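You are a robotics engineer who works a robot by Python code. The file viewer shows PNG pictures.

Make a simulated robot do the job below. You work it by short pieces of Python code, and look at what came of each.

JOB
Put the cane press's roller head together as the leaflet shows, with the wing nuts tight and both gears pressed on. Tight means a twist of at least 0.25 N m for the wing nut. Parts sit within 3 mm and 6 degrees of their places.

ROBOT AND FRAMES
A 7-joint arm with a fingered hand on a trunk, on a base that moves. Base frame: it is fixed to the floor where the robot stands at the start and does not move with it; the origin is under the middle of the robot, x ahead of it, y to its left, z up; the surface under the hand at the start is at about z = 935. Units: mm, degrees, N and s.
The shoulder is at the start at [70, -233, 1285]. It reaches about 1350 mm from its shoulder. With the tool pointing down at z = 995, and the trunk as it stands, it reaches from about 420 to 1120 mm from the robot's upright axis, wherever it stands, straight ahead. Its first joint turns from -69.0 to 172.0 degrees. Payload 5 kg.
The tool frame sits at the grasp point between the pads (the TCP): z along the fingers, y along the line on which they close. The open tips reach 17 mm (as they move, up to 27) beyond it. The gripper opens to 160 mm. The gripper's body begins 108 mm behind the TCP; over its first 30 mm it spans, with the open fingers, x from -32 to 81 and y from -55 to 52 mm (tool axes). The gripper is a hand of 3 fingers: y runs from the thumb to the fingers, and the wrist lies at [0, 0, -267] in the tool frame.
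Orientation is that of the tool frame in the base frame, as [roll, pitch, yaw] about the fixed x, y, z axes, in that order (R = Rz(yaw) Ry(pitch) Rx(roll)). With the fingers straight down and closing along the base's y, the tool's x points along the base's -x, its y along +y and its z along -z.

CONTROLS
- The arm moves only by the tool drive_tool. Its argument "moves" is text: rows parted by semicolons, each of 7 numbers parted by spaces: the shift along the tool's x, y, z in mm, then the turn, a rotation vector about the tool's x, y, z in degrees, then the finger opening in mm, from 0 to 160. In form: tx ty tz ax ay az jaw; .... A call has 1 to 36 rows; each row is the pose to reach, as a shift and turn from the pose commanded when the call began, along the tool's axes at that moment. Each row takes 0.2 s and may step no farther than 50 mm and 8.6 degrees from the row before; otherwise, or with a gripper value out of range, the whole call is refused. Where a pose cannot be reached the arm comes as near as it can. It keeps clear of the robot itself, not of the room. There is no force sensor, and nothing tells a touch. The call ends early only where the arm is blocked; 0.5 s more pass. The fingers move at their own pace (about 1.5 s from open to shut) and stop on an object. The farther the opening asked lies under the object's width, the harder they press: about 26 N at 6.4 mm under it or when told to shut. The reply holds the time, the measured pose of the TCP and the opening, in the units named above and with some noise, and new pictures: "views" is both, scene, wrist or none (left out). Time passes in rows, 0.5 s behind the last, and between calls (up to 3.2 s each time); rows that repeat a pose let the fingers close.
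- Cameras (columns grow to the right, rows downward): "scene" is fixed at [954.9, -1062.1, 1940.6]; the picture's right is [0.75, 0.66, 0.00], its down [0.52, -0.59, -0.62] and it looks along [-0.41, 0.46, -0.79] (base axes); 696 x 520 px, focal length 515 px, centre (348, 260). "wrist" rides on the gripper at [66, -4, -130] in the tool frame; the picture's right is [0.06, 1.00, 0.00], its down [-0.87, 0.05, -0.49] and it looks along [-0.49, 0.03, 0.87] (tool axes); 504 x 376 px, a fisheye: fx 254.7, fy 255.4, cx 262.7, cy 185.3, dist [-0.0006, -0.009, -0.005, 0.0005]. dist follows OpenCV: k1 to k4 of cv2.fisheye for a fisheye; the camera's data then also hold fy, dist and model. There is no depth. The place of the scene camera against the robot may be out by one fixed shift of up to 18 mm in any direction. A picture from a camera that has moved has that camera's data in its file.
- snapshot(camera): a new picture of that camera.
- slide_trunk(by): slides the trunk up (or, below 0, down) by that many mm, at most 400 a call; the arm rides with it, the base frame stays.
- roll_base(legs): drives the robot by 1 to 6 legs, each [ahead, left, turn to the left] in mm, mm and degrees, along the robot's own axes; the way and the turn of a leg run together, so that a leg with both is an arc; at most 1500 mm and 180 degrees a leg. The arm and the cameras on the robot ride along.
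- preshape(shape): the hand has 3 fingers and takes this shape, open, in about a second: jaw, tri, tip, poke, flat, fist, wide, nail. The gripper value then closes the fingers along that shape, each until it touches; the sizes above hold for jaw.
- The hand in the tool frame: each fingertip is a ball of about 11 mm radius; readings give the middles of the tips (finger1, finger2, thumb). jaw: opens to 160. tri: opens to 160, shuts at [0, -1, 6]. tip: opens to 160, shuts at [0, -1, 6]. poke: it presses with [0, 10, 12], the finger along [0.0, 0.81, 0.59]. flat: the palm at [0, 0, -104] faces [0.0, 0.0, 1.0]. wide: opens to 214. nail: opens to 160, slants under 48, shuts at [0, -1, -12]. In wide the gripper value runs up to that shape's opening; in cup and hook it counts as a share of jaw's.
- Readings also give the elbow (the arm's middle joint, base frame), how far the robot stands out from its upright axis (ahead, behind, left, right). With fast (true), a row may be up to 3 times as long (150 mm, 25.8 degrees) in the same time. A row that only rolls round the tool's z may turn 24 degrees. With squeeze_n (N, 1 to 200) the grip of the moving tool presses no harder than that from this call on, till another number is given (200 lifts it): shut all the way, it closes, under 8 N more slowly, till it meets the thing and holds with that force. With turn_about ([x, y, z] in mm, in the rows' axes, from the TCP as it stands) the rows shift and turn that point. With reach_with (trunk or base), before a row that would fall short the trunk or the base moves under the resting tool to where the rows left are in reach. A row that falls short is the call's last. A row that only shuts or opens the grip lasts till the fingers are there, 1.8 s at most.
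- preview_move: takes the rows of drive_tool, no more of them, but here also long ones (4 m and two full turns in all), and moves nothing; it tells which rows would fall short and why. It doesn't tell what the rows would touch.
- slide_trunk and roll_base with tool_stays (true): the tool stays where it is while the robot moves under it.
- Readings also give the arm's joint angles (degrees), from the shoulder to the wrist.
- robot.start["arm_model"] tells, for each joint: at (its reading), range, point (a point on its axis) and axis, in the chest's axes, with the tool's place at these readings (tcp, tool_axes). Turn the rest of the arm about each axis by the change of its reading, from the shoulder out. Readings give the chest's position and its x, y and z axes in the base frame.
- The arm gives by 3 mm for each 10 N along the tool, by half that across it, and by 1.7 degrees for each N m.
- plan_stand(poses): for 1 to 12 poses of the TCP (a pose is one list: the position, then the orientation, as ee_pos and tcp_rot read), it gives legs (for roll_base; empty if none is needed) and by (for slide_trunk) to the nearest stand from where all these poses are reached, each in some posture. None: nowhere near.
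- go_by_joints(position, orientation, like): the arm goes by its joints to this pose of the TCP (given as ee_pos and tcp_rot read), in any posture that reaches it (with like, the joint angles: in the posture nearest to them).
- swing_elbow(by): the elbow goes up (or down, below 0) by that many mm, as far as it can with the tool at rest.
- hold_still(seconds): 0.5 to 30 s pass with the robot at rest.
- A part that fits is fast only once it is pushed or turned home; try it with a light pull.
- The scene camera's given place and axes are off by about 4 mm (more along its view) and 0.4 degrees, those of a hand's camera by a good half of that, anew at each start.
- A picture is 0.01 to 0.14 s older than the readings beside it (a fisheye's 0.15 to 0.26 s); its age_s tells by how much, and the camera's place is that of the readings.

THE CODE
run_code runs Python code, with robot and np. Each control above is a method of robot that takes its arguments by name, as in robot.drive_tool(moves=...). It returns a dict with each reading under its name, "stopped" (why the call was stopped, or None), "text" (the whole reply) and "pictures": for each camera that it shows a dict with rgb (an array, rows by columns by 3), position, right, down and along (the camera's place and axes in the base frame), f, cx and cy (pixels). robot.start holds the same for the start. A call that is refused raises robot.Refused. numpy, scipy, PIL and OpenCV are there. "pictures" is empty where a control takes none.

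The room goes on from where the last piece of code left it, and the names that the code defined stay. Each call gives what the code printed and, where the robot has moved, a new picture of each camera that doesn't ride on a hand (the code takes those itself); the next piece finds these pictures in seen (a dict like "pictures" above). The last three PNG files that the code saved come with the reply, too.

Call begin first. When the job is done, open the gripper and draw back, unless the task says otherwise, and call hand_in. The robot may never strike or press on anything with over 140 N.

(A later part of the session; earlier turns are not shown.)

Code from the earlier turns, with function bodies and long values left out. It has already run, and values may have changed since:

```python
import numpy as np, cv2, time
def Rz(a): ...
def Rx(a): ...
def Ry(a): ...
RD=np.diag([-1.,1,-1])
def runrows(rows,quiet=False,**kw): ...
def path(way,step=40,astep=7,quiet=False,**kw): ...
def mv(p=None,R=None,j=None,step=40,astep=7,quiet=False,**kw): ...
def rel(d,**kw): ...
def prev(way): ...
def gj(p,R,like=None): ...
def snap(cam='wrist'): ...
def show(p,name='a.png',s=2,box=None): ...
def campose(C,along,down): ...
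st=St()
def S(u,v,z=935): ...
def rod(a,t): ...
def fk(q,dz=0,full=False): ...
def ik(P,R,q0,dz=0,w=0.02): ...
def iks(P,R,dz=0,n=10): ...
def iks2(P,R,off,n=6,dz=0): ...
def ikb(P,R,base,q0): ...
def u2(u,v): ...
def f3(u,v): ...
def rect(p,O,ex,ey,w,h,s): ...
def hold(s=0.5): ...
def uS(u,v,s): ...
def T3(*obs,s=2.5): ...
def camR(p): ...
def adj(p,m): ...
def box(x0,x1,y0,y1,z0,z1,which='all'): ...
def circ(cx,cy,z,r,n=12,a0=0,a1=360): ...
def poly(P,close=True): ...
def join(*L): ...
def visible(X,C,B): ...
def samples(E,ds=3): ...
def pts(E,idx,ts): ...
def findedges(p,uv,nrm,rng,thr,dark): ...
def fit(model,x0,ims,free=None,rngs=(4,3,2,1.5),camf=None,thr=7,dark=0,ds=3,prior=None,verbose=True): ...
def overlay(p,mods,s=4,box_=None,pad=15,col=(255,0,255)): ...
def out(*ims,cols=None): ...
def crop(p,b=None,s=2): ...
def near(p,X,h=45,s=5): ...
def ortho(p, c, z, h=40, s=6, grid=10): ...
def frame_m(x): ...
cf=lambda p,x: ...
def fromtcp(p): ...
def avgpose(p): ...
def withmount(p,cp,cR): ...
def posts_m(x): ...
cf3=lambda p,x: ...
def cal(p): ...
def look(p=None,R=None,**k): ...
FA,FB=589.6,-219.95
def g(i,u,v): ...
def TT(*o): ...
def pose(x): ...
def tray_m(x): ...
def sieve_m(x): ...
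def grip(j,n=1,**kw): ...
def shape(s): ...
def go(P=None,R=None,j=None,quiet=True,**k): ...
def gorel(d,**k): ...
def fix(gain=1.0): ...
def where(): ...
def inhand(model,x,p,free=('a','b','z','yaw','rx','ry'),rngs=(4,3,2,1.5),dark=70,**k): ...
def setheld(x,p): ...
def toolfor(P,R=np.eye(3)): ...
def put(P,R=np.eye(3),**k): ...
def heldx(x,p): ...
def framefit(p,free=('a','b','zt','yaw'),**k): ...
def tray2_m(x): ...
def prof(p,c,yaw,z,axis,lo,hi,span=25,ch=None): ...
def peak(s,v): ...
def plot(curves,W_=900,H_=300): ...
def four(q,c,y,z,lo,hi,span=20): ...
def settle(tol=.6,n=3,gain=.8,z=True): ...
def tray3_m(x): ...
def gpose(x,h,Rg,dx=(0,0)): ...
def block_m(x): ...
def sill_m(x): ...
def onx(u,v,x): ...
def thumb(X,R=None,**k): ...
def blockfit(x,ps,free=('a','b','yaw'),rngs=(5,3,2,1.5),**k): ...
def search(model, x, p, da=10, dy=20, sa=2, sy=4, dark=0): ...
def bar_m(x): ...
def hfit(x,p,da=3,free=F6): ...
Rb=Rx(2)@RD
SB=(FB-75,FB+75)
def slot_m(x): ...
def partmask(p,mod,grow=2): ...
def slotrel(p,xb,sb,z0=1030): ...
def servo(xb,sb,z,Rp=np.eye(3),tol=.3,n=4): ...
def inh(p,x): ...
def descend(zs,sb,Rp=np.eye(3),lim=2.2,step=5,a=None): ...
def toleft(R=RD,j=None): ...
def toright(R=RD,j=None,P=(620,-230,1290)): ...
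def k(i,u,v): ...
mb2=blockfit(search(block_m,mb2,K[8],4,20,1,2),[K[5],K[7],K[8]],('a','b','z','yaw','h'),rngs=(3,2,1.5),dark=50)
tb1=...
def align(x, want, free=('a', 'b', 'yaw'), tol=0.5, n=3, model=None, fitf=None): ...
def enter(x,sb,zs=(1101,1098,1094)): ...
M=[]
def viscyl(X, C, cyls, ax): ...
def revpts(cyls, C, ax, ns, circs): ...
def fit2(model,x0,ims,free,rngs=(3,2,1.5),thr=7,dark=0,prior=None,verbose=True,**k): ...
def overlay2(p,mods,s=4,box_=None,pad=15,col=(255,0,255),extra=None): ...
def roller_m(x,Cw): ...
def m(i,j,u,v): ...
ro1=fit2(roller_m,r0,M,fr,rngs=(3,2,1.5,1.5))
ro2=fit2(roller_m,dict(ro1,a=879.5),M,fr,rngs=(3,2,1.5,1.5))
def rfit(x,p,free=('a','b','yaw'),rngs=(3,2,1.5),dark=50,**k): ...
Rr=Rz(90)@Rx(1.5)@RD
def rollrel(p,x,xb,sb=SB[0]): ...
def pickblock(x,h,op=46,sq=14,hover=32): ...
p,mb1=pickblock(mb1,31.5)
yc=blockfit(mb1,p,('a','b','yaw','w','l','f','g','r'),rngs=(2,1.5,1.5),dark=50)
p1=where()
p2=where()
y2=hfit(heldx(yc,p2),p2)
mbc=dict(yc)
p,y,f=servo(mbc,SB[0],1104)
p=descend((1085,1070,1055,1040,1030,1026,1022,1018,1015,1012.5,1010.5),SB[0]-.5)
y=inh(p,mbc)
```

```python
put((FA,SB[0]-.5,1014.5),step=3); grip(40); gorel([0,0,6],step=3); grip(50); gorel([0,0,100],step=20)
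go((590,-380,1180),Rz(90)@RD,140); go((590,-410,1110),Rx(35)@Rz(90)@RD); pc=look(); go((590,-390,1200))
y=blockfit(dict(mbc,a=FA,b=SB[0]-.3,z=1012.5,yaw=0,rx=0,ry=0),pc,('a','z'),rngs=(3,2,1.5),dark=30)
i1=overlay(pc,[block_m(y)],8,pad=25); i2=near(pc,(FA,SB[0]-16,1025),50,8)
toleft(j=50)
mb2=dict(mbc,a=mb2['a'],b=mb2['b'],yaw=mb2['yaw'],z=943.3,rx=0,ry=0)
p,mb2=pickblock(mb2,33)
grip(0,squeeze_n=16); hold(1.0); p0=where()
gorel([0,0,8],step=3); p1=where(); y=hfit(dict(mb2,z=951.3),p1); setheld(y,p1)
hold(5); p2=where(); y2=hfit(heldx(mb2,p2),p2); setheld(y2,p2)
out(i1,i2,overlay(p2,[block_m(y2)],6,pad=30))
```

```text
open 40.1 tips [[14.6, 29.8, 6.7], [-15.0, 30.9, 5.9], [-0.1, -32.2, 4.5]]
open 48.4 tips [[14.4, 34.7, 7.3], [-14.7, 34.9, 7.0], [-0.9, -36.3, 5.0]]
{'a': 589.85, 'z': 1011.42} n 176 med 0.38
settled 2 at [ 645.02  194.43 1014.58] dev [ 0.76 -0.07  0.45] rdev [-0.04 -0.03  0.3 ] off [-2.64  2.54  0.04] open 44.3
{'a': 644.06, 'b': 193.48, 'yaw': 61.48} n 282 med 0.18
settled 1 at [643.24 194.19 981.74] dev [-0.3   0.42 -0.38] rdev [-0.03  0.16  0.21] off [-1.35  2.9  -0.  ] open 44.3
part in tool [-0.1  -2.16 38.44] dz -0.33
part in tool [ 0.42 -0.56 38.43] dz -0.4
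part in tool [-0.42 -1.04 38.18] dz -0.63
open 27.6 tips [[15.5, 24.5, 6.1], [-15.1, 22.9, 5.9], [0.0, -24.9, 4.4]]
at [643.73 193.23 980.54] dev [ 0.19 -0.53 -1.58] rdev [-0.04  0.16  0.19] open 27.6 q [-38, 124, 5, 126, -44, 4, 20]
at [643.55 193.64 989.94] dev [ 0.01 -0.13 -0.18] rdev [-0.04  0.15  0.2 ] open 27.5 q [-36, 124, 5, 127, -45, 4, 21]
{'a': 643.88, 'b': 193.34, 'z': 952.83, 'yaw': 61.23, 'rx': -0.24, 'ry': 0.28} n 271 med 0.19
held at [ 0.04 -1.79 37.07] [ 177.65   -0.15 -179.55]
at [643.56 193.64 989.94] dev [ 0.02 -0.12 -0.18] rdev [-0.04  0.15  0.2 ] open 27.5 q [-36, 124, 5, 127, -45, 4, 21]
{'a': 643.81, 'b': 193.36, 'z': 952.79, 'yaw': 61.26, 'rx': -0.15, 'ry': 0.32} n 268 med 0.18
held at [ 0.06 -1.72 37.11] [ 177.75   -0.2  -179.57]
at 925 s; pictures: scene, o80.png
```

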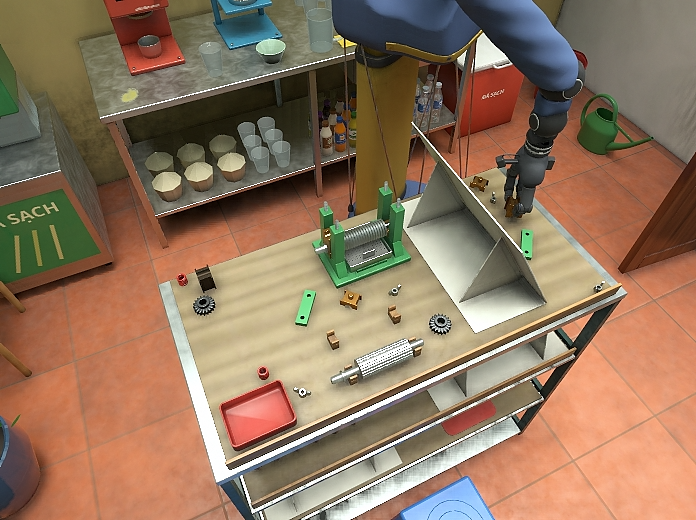

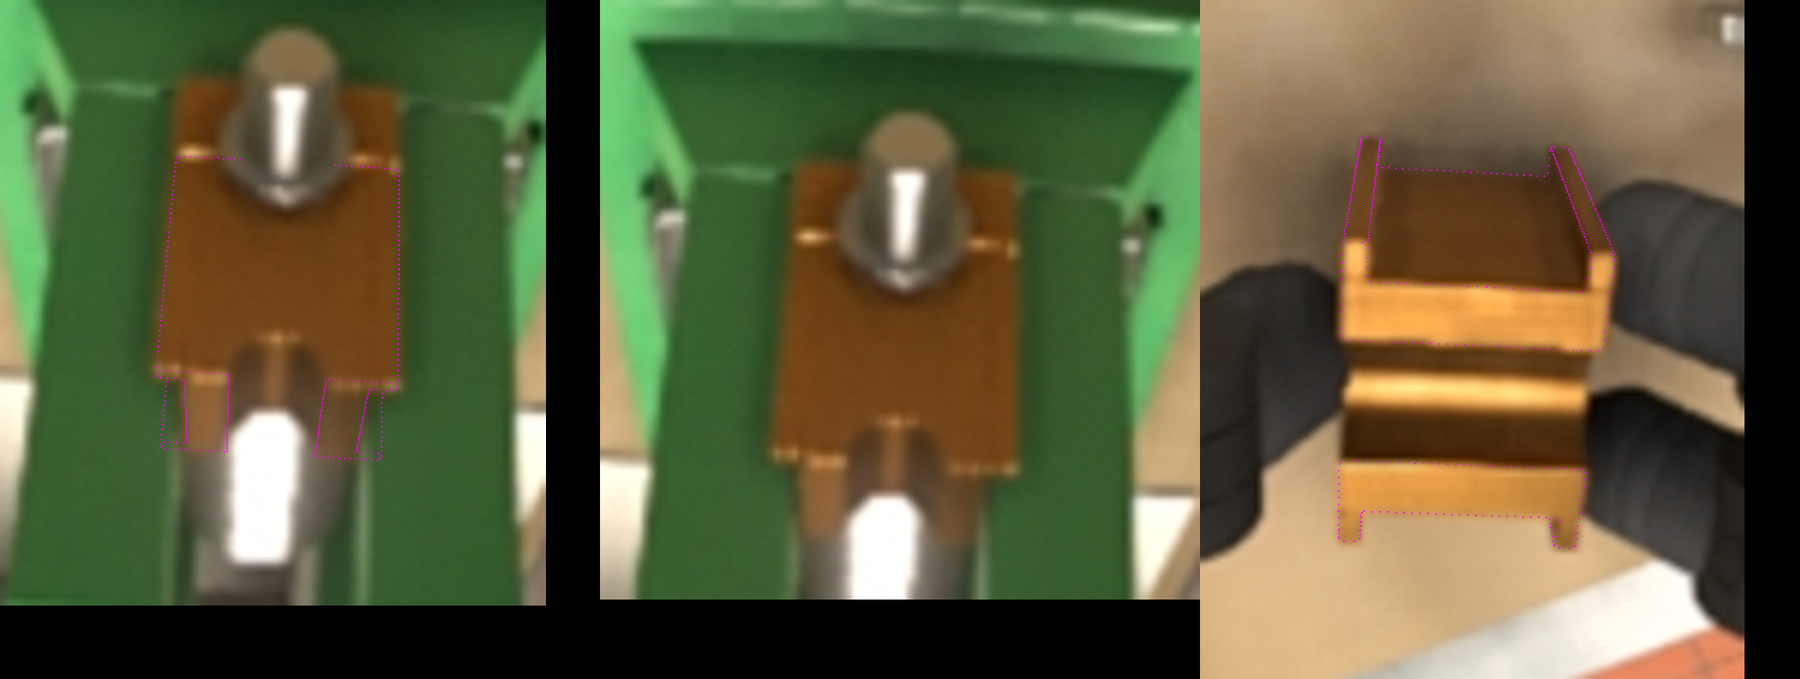

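```python
put((645,200,1100),Rz(61),step=25); put((680,170,1250),Rz(0),step=25); put((FA,-180,1250),step=25); put((FA,-170,1145),step=25); put((FA,SB[1],1140),step=15); put((FA,SB[1],1112),step=10); p=settle(.8)
y=hfit(heldx(mbc,p),p); setheld(y,p)
p,y,f=servo(mbc,SB[1],1104)
i1=overlay(p,[block_m(y),slot_m(f)],5,(200,70,340,240))
enter(mbc,SB[1])
p=descend((1085,1070,1055,1040,1030,1026,1022,1019,1016.5,1014.5,1012.5),SB[1]+.2,lim=1.8)
y=inh(p,mbc); print(y['z'])
out(i1,crop(p,(150,40,400,290),3.4))
```

```text
settled 2 at [ 589.23 -144.09 1147.87] dev [-0.29  0.59 -1.28] rdev [ 0.08 -0.13 -0.02] off [-0.05  1.92  1.62] open 27.3
{'a': 590.41, 'b': -144.14, 'z': 1109.96, 'yaw': -0.38, 'rx': 0.41, 'ry': -1.2} n 277 med 0.23
held at [-0.95 -1.6  37.89] [ 178.07    0.88 -179.24]
rel [  -0.98    1.54 1102.86] yaw -0.16 slot 589.97 -145.11 dev [-0.71  1.2  -1.14] [ 0.17 -0.12 -0.3 ]
rel [  -0.71   -0.34 1104.66] yaw -0.14 slot 590.31 -144.21 dev [-0.08  0.25  0.66] [ 0.14 -0.14 -0.29]
rel [  -0.18    0.69 1103.51] yaw -0.11 slot 590.58 -144.59 dev [ 0.73  0.9  -0.49] [ 0.18 -0.13 -0.33]
rel [   0.18    0.14 1103.91] yaw -0.13 slot 590.61 -144.42 dev [ 1.12  0.52 -0.09] [ 0.18 -0.13 -0.33]
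rel [   0.03   -0.19 1101.46] yaw -0.23 slot 590.68 -144.23 dev [1.03 0.4  0.46] [ 0.12 -0.13 -0.36]
   slip [-0.01 -0.03 -0.23] [-0.14 -0.18  0.1 ]
rel [   0.09   -0.01 1097.55] yaw -0.1 slot 590.35 -144.33 dev [ 0.74  0.45 -0.45] [ 0.14 -0.11 -0.29]
   slip [-0.16  0.09 -0.2 ] [ 0.02 -0.32  0.2 ]
rel [  -0.03    0.49 1094.21] yaw -0.07 slot 591.52 -145.33 dev [ 1.72 -0.05  0.21] [ 0.1  -0.23 -0.32]
   slip [-0.02 -0.14 -0.39] [-0.35 -0.29  0.19]
at [ 589.96 -144.45 1123.13] dev [ 0.75 -0.    0.2 ] rdev [ 0.01 -0.13 -0.28] open 27.1 q [36, 125, -58, 123, -61, 17, 42]
at [ 589.38 -144.54 1107.93] dev [ 0.17 -0.1  -0.01] rdev [ 0.14 -0.19 -0.23] open 27.0 q [37, 125, -59, 123, -60, 16, 42]
at [ 589.09 -144.57 1093.4 ] dev [-0.12 -0.13  0.47] rdev [ 0.17 -0.13 -0.43] open 26.7 q [36, 124, -60, 123, -59, 14, 42]
at [ 590.28 -145.28 1079.03] dev [ 1.08 -0.84  1.1 ] rdev [ 0.14 -0.19 -0.38] open 26.7 q [36, 123, -62, 123, -58, 13, 42]
at [ 589.24 -145.32 1068.17] dev [ 0.04 -0.87  0.24] rdev [ 0.12 -0.19 -0.37] open 26.7 q [36, 122, -63, 123, -58, 12, 42]
at [ 588.86 -144.47 1063.4 ] dev [-0.35 -0.03 -0.53] rdev [ 0.19 -0.14 -0.33] open 26.7 q [36, 122, -63, 123, -57, 12, 41]
at [ 589.66 -143.77 1059.47] dev [ 0.45  0.68 -0.47] rdev [ 0.13 -0.08 -0.3 ] open 27.0 q [36, 122, -63, 123, -57, 11, 42]
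at [ 588.99 -144.35 1056.85] dev [-0.22  0.09 -0.09] rdev [ 0.12 -0.14 -0.34] open 27.0 q [36, 122, -64, 123, -57, 11, 42]
at [ 589.91 -144.85 1054.95] dev [ 0.71 -0.41  0.52] rdev [ 0.02 -0.07 -0.27] open 27.1 q [36, 121, -64, 122, -57, 11, 42]
at [ 590.61 -144.55 1055.  ] dev [ 1.4  -0.1   2.56] rdev [-0.17 -0.18 -0.37] open 26.9 q [36, 121, -64, 123, -57, 11, 42]
BLOCKED
   slip [ 2.56 -0.96 -1.67] [-1.78  2.27 -0.03]
1018.7343588518493
at 961 s; pictures: scene, o81.png
```

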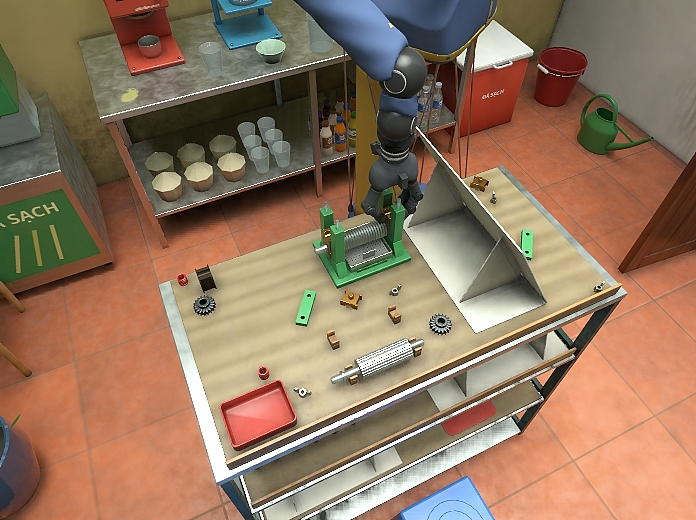

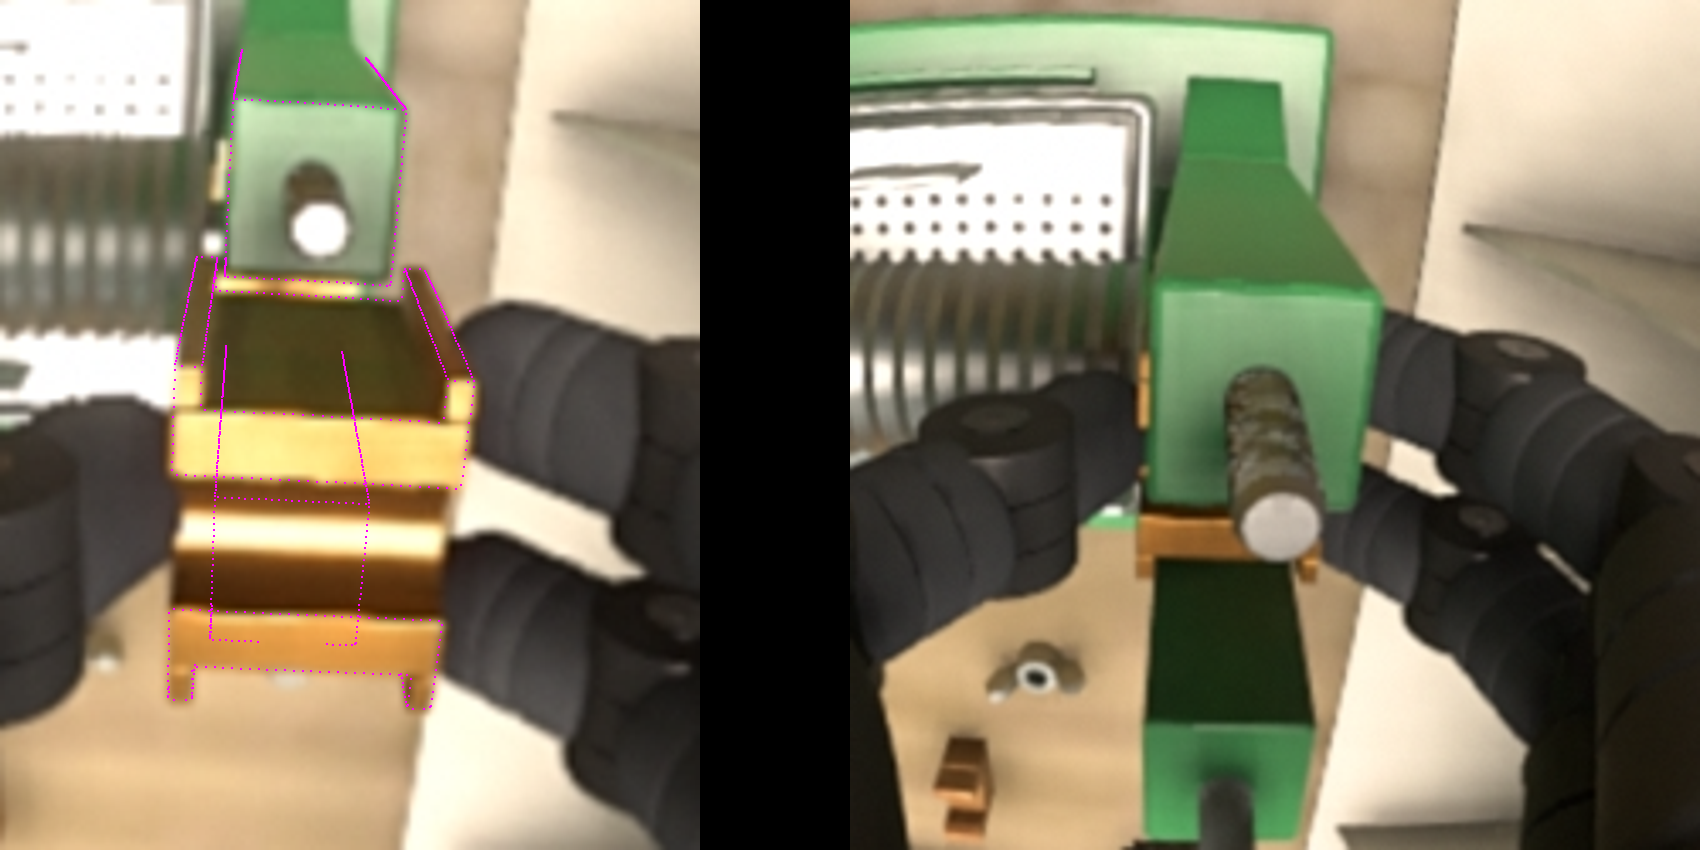

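```python
put((FA,SB[1]+.2,1017.5),step=3); grip(38); gorel([0,0,6],step=3); grip(48); gorel([0,0,100],step=20)
go((590,-200,1170),RD); go((590,-260,1170),Rz(90)@RD,140); go((590,-250,1150),Rx(12)@Rz(90)@RD); pc=look(); go((520,-240,1180),RD); go((490,-240,1120),Ry(-20)@RD); pd=look(); go((520,-260,1190),RD)
y=blockfit(dict(mbc,a=FA,b=SB[1],z=1012.5,yaw=0,rx=0,ry=0),[pc],('a','z'),rngs=(3,2,1.5),dark=30)
y0=blockfit(dict(mbc,a=FA,b=SB[0],z=1012.5,yaw=0,rx=0,ry=0),[pc],('a','b'),rngs=(3,2,1.5),dark=30)
out(overlay(pc,[block_m(y)],10,pad=25),crop(pd,(130,60,400,260),4))
```

```text
open 36.8 tips [[14.8, 29.0, 6.7], [-14.8, 29.2, 6.5], [0.3, -30.3, 5.0]]
open 46.5 tips [[14.8, 35.9, 6.7], [-14.5, 33.9, 7.2], [0.4, -35.3, 5.1]]
{'a': 588.18, 'z': 1013.45} n 212 med 0.33
{'a': 588.58, 'b': -295.11} n 208 med 0.27
at 978 s; pictures: scene, o82.png
```

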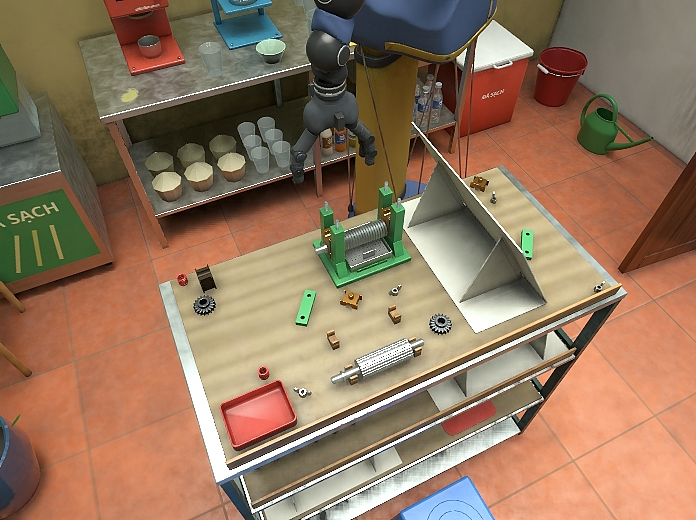

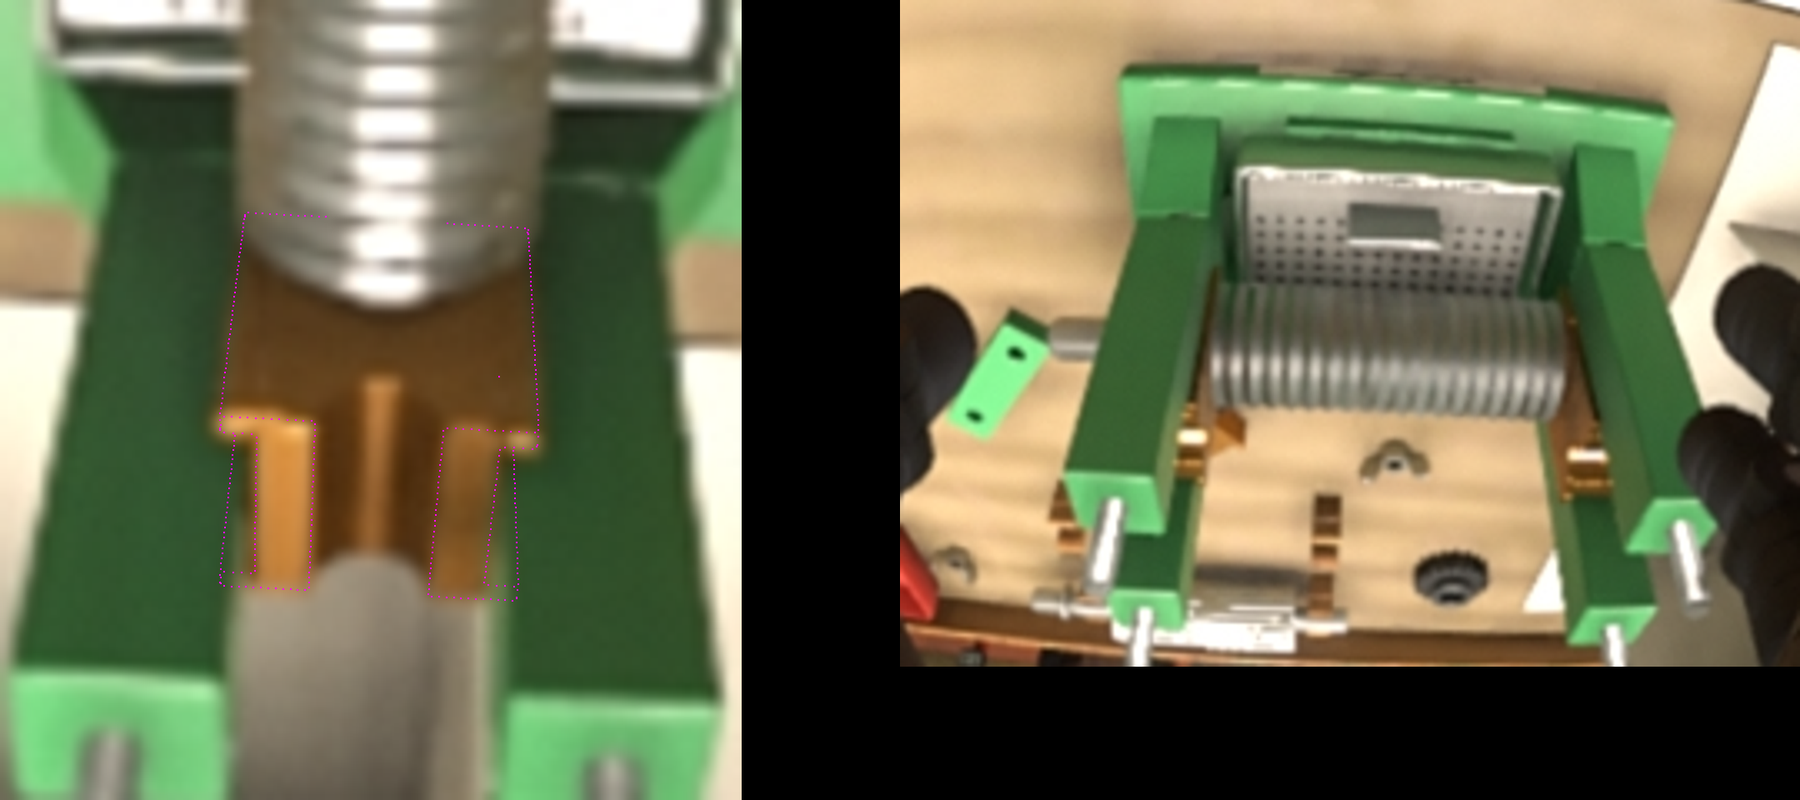

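```python
ro2=dict(ro1,a=ro2['a'],b=ro2['b'],z=969.2,yaw=ro2['yaw'],rx=0,ry=0)
go((700,-310,1190),Rz(45)@RD,60); P,R=gpose(ro2,-5,Rr,dx=(0,-3)); go(P+[0,0,150],R,54); go(P+[0,0,30],step=20); p=settle(.7)
y=rfit(ro2,p); go(P,step=8); p=settle(.6); y=rfit(ro2,p); print(p['T'][1].T@(pose(y)[1]-p['T'][0]))
grip(0,squeeze_n=200); hold(1); p0=where(); print(st.r['fingertips'])
gorel([0,0,9],step=3); p1=where(); y=rfit(dict(ro2,z=979),p1,('a','b','z','yaw','rx')); setheld(y,p1)
hold(5); p2=where(); y2=rfit(dict(heldx(ro2,p2),ry=0),p2,('a','b','z','yaw','rx')); setheld(y2,p2)
out(overlay2(p0,[(roller_m,ro2)],3,(130,0,400,300)),overlay2(p2,[(roller_m,y2)],3,(130,0,400,300)))
```

```text
settled 2 at [ 878.21 -312.16  999.78] dev [-0.58  1.06 -0.24] rdev [ 0.32 -0.07 -0.02] off [-0.59  2.3   2.77] open 53.4
{'a': 879.91, 'b': -309.51, 'yaw': 0.03} n 219 med 0.31
settled 1 at [ 879.01 -313.17  969.33] dev [ 0.22  0.06 -0.69] rdev [ 0.31 -0.11 -0.1 ] off [0.25 3.52 2.16] open 53.4
{'a': 880.48, 'b': -309.22, 'yaw': -0.07} n 191 med 0.32
[-3.95 -1.45  0.11]
open 38.4 tips [[14.5, 27.8, 5.6], [-15.1, 27.8, 6.2], [-0.3, -31.3, 4.2]]
at [ 880.   -313.67  968.37] dev [ 1.21 -0.44 -1.65] rdev [ 0.31 -0.13 -0.07] open 38.4 q [-28, 108, -18, 67, -52, 31, -68]
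[[14.5, 27.8, 5.6], [-15.1, 27.8, 6.2], [-0.3, -31.3, 4.2]]
at [ 879.02 -315.15  977.84] dev [ 0.23 -1.92 -1.18] rdev [ 0.33 -0.1  -0.05] open 37.9 q [-26, 108, -19, 68, -52, 32, -69]
{'a': 879.58, 'b': -311.28, 'z': 979.4, 'yaw': -0.1, 'rx': 0.52} n 182 med 0.23
held at [-3.88 -0.5  -1.55] [-179.82    1.4   -90.18]
at [ 879.03 -315.03  977.74] dev [ 0.24 -1.81 -1.28] rdev [ 0.33 -0.1  -0.05] open 37.1 q [-26, 108, -19, 68, -52, 32, -69]
{'a': 879.71, 'b': -311.16, 'z': 979.08, 'yaw': -0.07, 'rx': 0.46} n 182 med 0.24
held at [-3.88 -0.63 -1.33] [-179.87    1.4   -90.21]
at 1000 s; pictures: scene, o83.png
```

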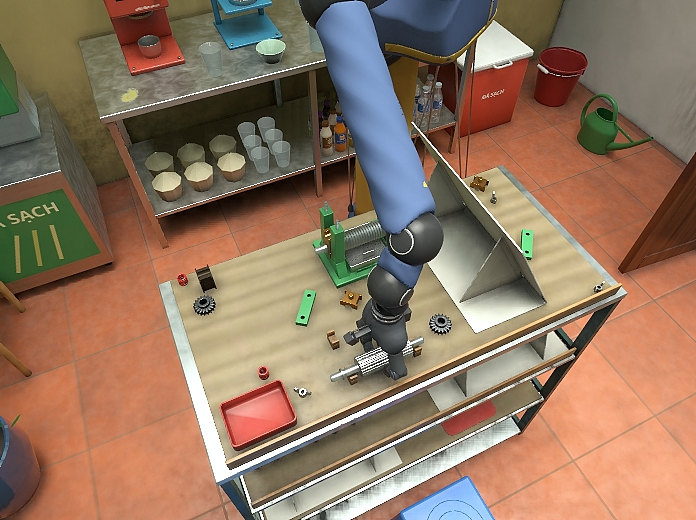

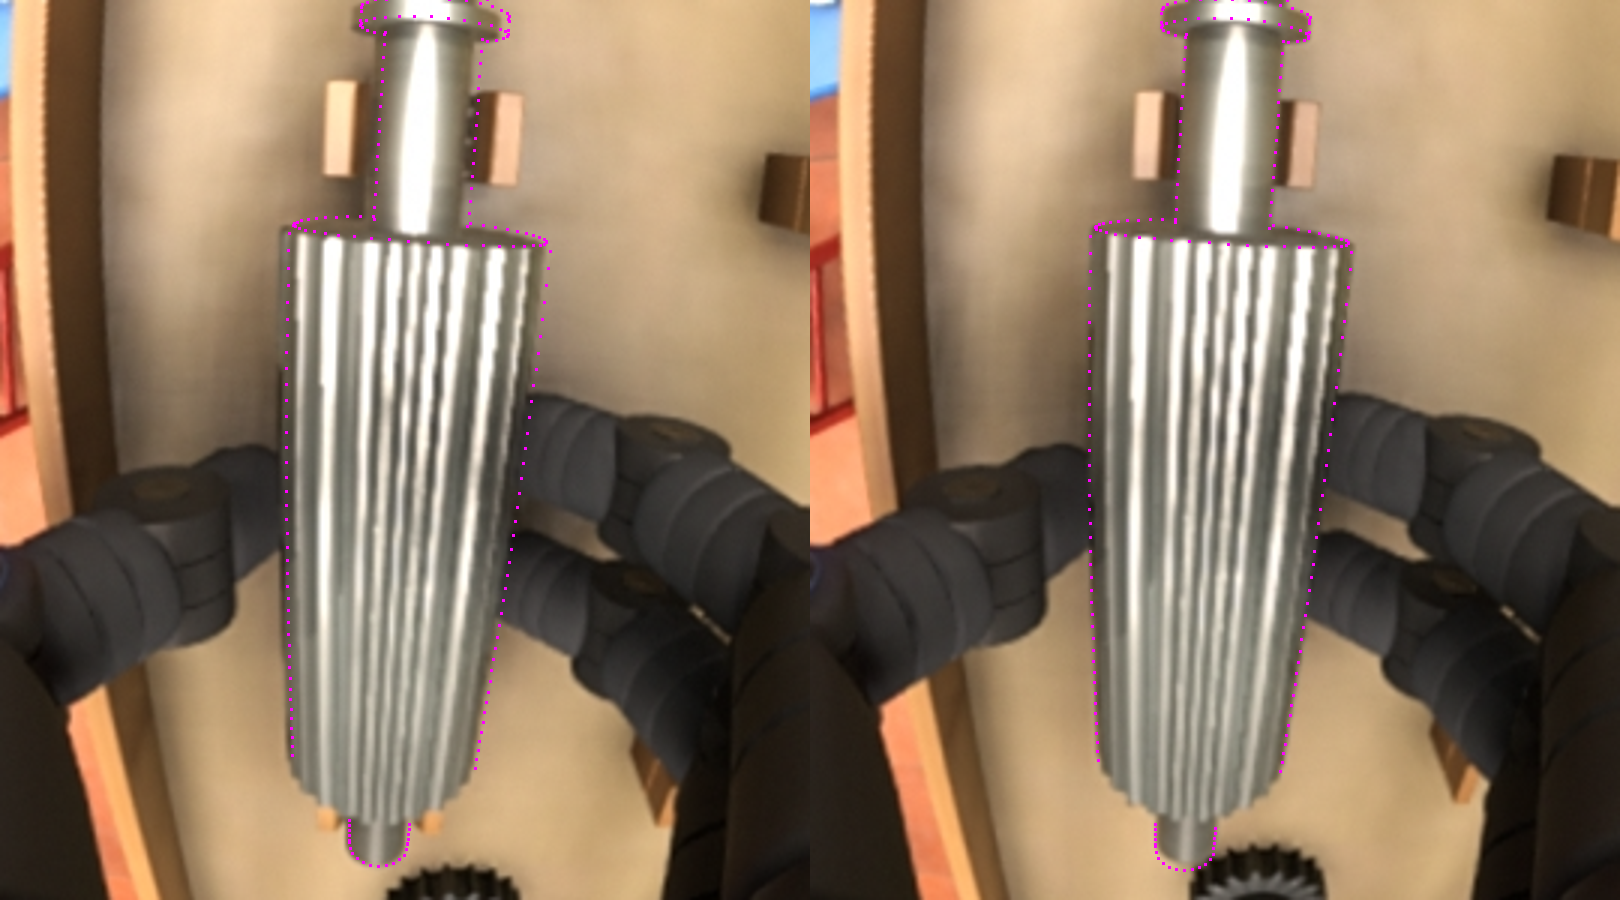

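```python
put((879,-311,1160),step=20); put((FA,FB,1160),step=20); put((FA,FB,1135),step=10); p=settle(1); y=rfit(dict(heldx(ro2,p),ry=0),p,('a','b','z','yaw','rx')); setheld(y,p)
put((FA,FB,1100),step=10); settle(1); put((FA,FB,1080),step=6); p=look()
xb=dict(mbc,a=FA,b=SB[0]-.3,z=1012.6,yaw=0,rx=0,ry=0)
d,y,b=rollrel(p,ro2,xb)
for i in range(3):
    st.off[:2]+=.9*(d[:2]-[0,.1]); put((FA,FB,1078),step=3); p=look(); d,y,b=rollrel(p,ro2,xb)
    if np.abs(d[:2]-[0,.1]).max()<.35: break
out(overlay2(p,[(roller_m,y)],3,(130,0,400,300)),overlay(p,[block_m(b)],6,pad=25))
```

```text
settled 1 at [ 588.67 -223.72 1133.3 ] dev [-0.25  0.11 -0.39] rdev [ 0.04  0.12 -0.07] off [-0.73  3.42  2.06] open 37.4
{'a': 589.52, 'b': -219.84, 'z': 1132.91, 'yaw': -0.11, 'rx': -0.37} n 195 med 0.28
held at [-3.88 -0.83  0.36] [179.72   1.52 -90.16]
settled 1 at [ 588.81 -222.83 1099.74] dev [ 0.04  1.   -0.62] rdev [ 0.22 -0.02 -0.09] off [-0.97  2.59  2.01] open 37.4
roller vs block [   0.1     1.26 1079.11] block 589.84 -295.29 yaw -0.06 dev [ 0.1   0.83 -0.9 ] [ 0.17 -0.05 -0.13]
roller vs block [   0.28    0.02 1078.46] block 589.84 -295.54 yaw -0.03 dev [ 0.32 -0.65  0.45] [ 0.18 -0.07 -0.1 ]
at 1014 s; pictures: scene, o84.png
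```

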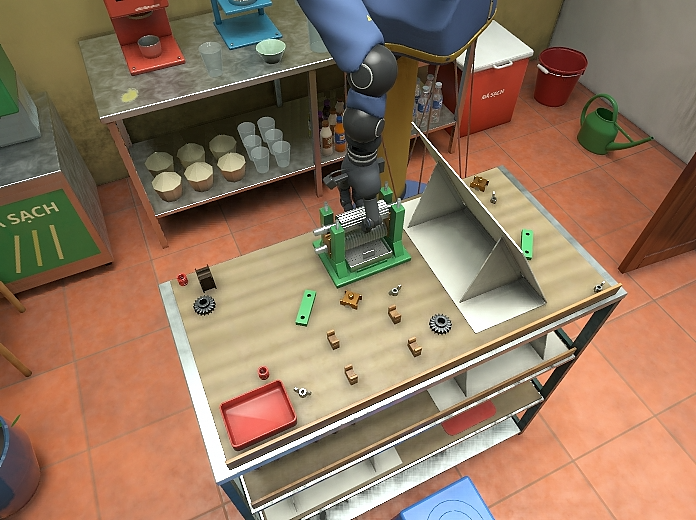

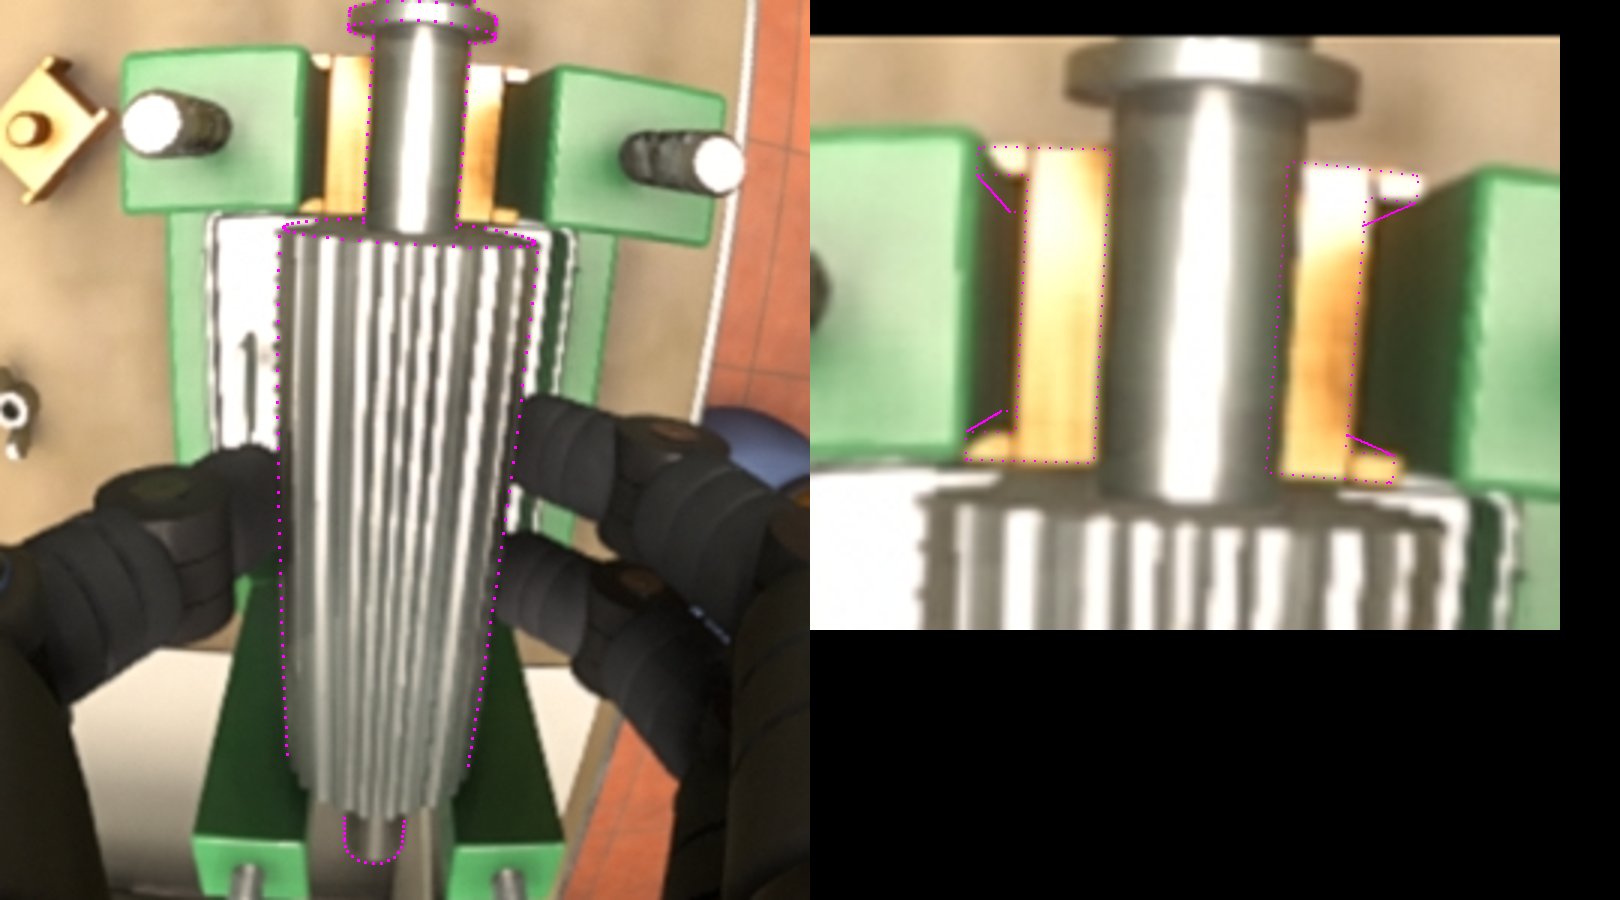

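```python
for z in (1075,1072,1069,1066,1063,1060,1057.5,1055):
    put((FA,FB,z),step=3); p=look(); d,y,b=rollrel(p,ro2,xb); y=rfit(heldx(ro2,p),p,('a','b','z','yaw','rx'))
    if p['T'][0][2]-st.gp[2]>2.2: break
    st.off[:2]+=.4*(d[:2]-[0,.1])
out(overlay2(p,[(roller_m,y)],3.5,(130,0,400,300)))
```

```text
roller vs block [   0.2     0.28 1074.95] block 589.36 -294.76 yaw -0.08 dev [-0.28  0.37 -0.07] [ 0.22  0.01 -0.17]
{'a': 589.55, 'b': -219.56, 'z': 1074.89, 'yaw': -0.05, 'rx': -0.14} n 170 med 0.26
roller vs block [   0.7     0.11 1070.86] block 589.19 -295.5 yaw -0.05 dev [ 0.12 -0.51 -1.15] [ 0.18 -0.04 -0.12]
{'a': 589.87, 'b': -220.45, 'z': 1070.58, 'yaw': -0.02, 'rx': -0.17} n 198 med 0.24
roller vs block [   0.35    0.48 1067.69] block 589.18 -295.46 yaw -0.04 dev [-0.27 -0.09 -1.32] [ 0.23 -0.06 -0.15]
{'a': 589.52, 'b': -220.04, 'z': 1067.38, 'yaw': -0.02, 'rx': -0.19} n 179 med 0.26
roller vs block [  -0.83   -0.01 1065.75] block 589.88 -295.62 yaw -0.01 dev [-0.73 -0.75 -0.27] [ 0.22 -0.   -0.11]
{'a': 589.01, 'b': -220.67, 'z': 1065.3, 'yaw': 0.01, 'rx': -0.1} n 190 med 0.21
roller vs block [  -0.32    0.07 1063.13] block 589.75 -295.0 yaw -0.05 dev [-0.34 -0.05  0.11] [ 0.2  -0.07 -0.16]
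{'a': 589.42, 'b': -219.99, 'z': 1062.61, 'yaw': -0.03, 'rx': -0.28} n 171 med 0.24
roller vs block [   0.23    0.04 1059.47] block 588.92 -295.11 yaw -0.08 dev [-0.7  -0.16 -0.55] [ 0.27 -0.04 -0.11]
{'a': 589.14, 'b': -220.1, 'z': 1059.1, 'yaw': -0.07, 'rx': 0.02} n 182 med 0.33
roller vs block [   0.05    0.04 1059.12] block 588.9 -295.08 yaw -0.06 dev [-0.91 -0.11  1.6 ] [ 0.27 -0.07 -0.12]
{'a': 588.95, 'b': -220.07, 'z': 1059.0, 'yaw': -0.03, 'rx': 0.03} n 175 med 0.36
roller vs block [   0.17    0.04 1058.81] block 589.31 -295.38 yaw -0.17 dev [-0.49 -0.38  3.8 ] [ 0.26 -0.07 -0.16]
{'a': 589.54, 'b': -220.31, 'z': 1059.57, 'yaw': -0.16, 'rx': 0.38} n 186 med 0.41
at 1023 s; pictures: scene, o85.png
```

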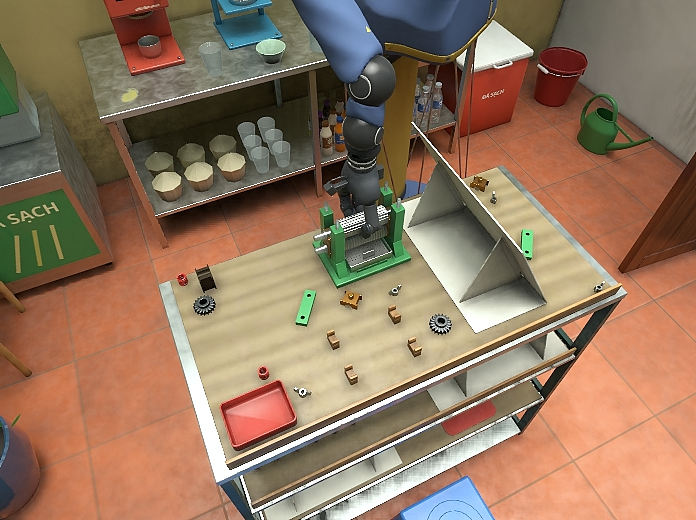

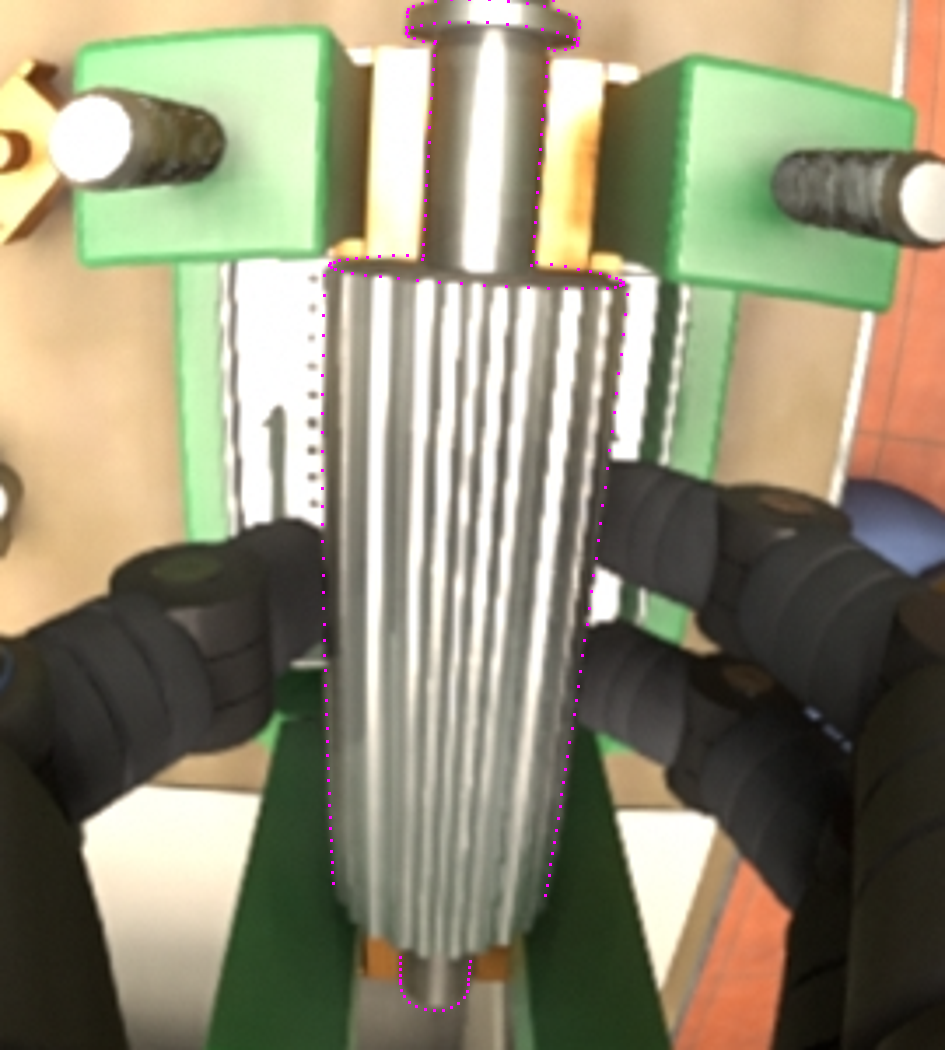

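```python
put((FA,FB,1057.5),step=3); grip(48); gorel([0,0,8],step=4); grip(58); gorel([0,0,40],step=10); pa=look(); gorel([0,0,70],step=25); pb=look()
y=rfit(dict(ro2,a=FA,b=FB,z=1058,yaw=0),[pa,pb],('a','b','z','yaw','rx'))
tb2=dict(tb1,a=710.5,b=-306.5,z=943.3,yaw=40,rx=0,ry=0)
tb2=blockfit(search(block_m,tb2,M[5],5,24,1,2),[M[0],M[1],M[3],M[5],M[6]],('a','b','z','yaw','h','ph','pr'),rngs=(3,2,1.5),dark=50)
out(overlay(M[5],[block_m(tb2)],9),overlay(M[1],[block_m(tb2)],9),overlay2(pa,[(roller_m,y)],2.5))
```

```text
open 47.4 tips [[15.8, 34.0, 6.3], [-14.7, 33.9, 6.8], [-0.2, -35.1, 5.2]]
open 56.7 tips [[15.5, 39.0, 6.3], [-14.8, 38.2, 6.1], [-0.2, -41.1, 4.7]]
{'a': 589.12, 'b': -219.51, 'z': 1059.87, 'yaw': -0.12, 'rx': -0.17} n 476 med 0.45
{'a': 708.26, 'b': -304.2, 'z': 943.17, 'yaw': 43.36, 'h': 17.14, 'ph': 10.5, 'pr': 4.75} n 1005 med 0.38
at 1030 s; pictures: scene, o86.png
```

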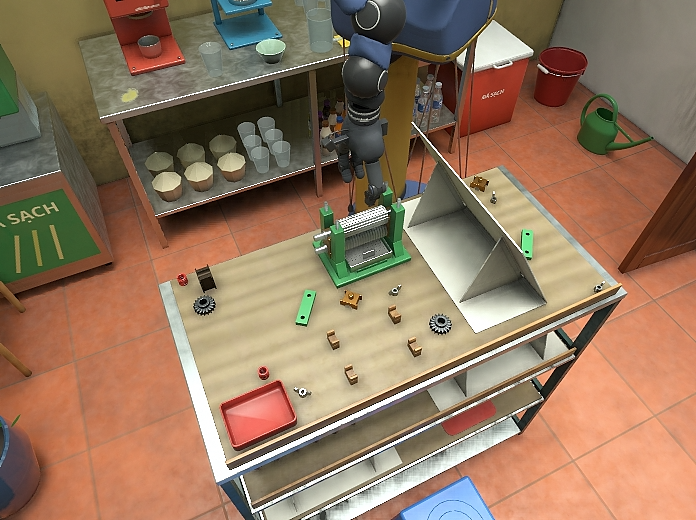

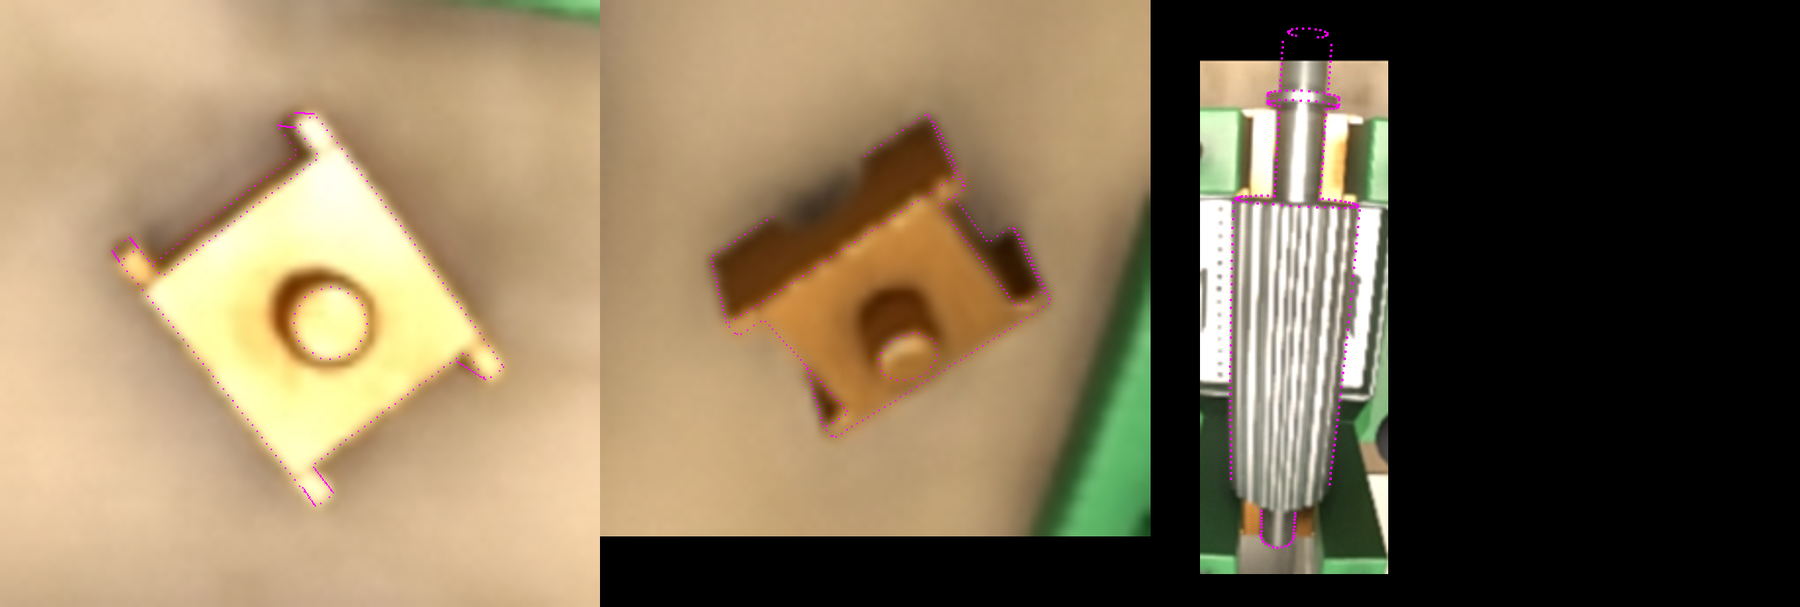

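```python
go((700,-380,1190),Rz(20)@RD); go((730,-380,1100),Rz(-46.6)@RD); shape('nail')
Rt=Rz(tb2['yaw']-90); P=np.array([tb2['a'],tb2['b'],941.8])+Rt@[0,1.5,0]
go((730,-380,1100),Rt@RD,47); go((740,-340,1000),step=25); go(P+[0,0,40],step=10); p=settle(1); p,y=align(tb2,(0,-1.5)); s=snap('scene')
out(overlay(p,[block_m(y)],2,(0,0,504,376)),crop(s,(290,190,420,340),5))
```

```text
nail 159.8 [[14.7, 89.1, 7.0], [-15.0, 88.4, 7.3], [0.6, -90.8, 4.7]]
settled 2 at [ 709.59 -303.64  982.54] dev [ 0.24 -0.47  0.74] rdev [0.08 0.01 0.1 ] off [0.18 2.98 0.28] open 48.1
part in tool [-0.29 -1.04 39.36] dz 0.74
part in tool [-1.08 -1.96 39.37] dz 0.75
part in tool [-0.18 -1.31 39.31] dz 0.68
at 1047 s; pictures: scene, o87.png
```

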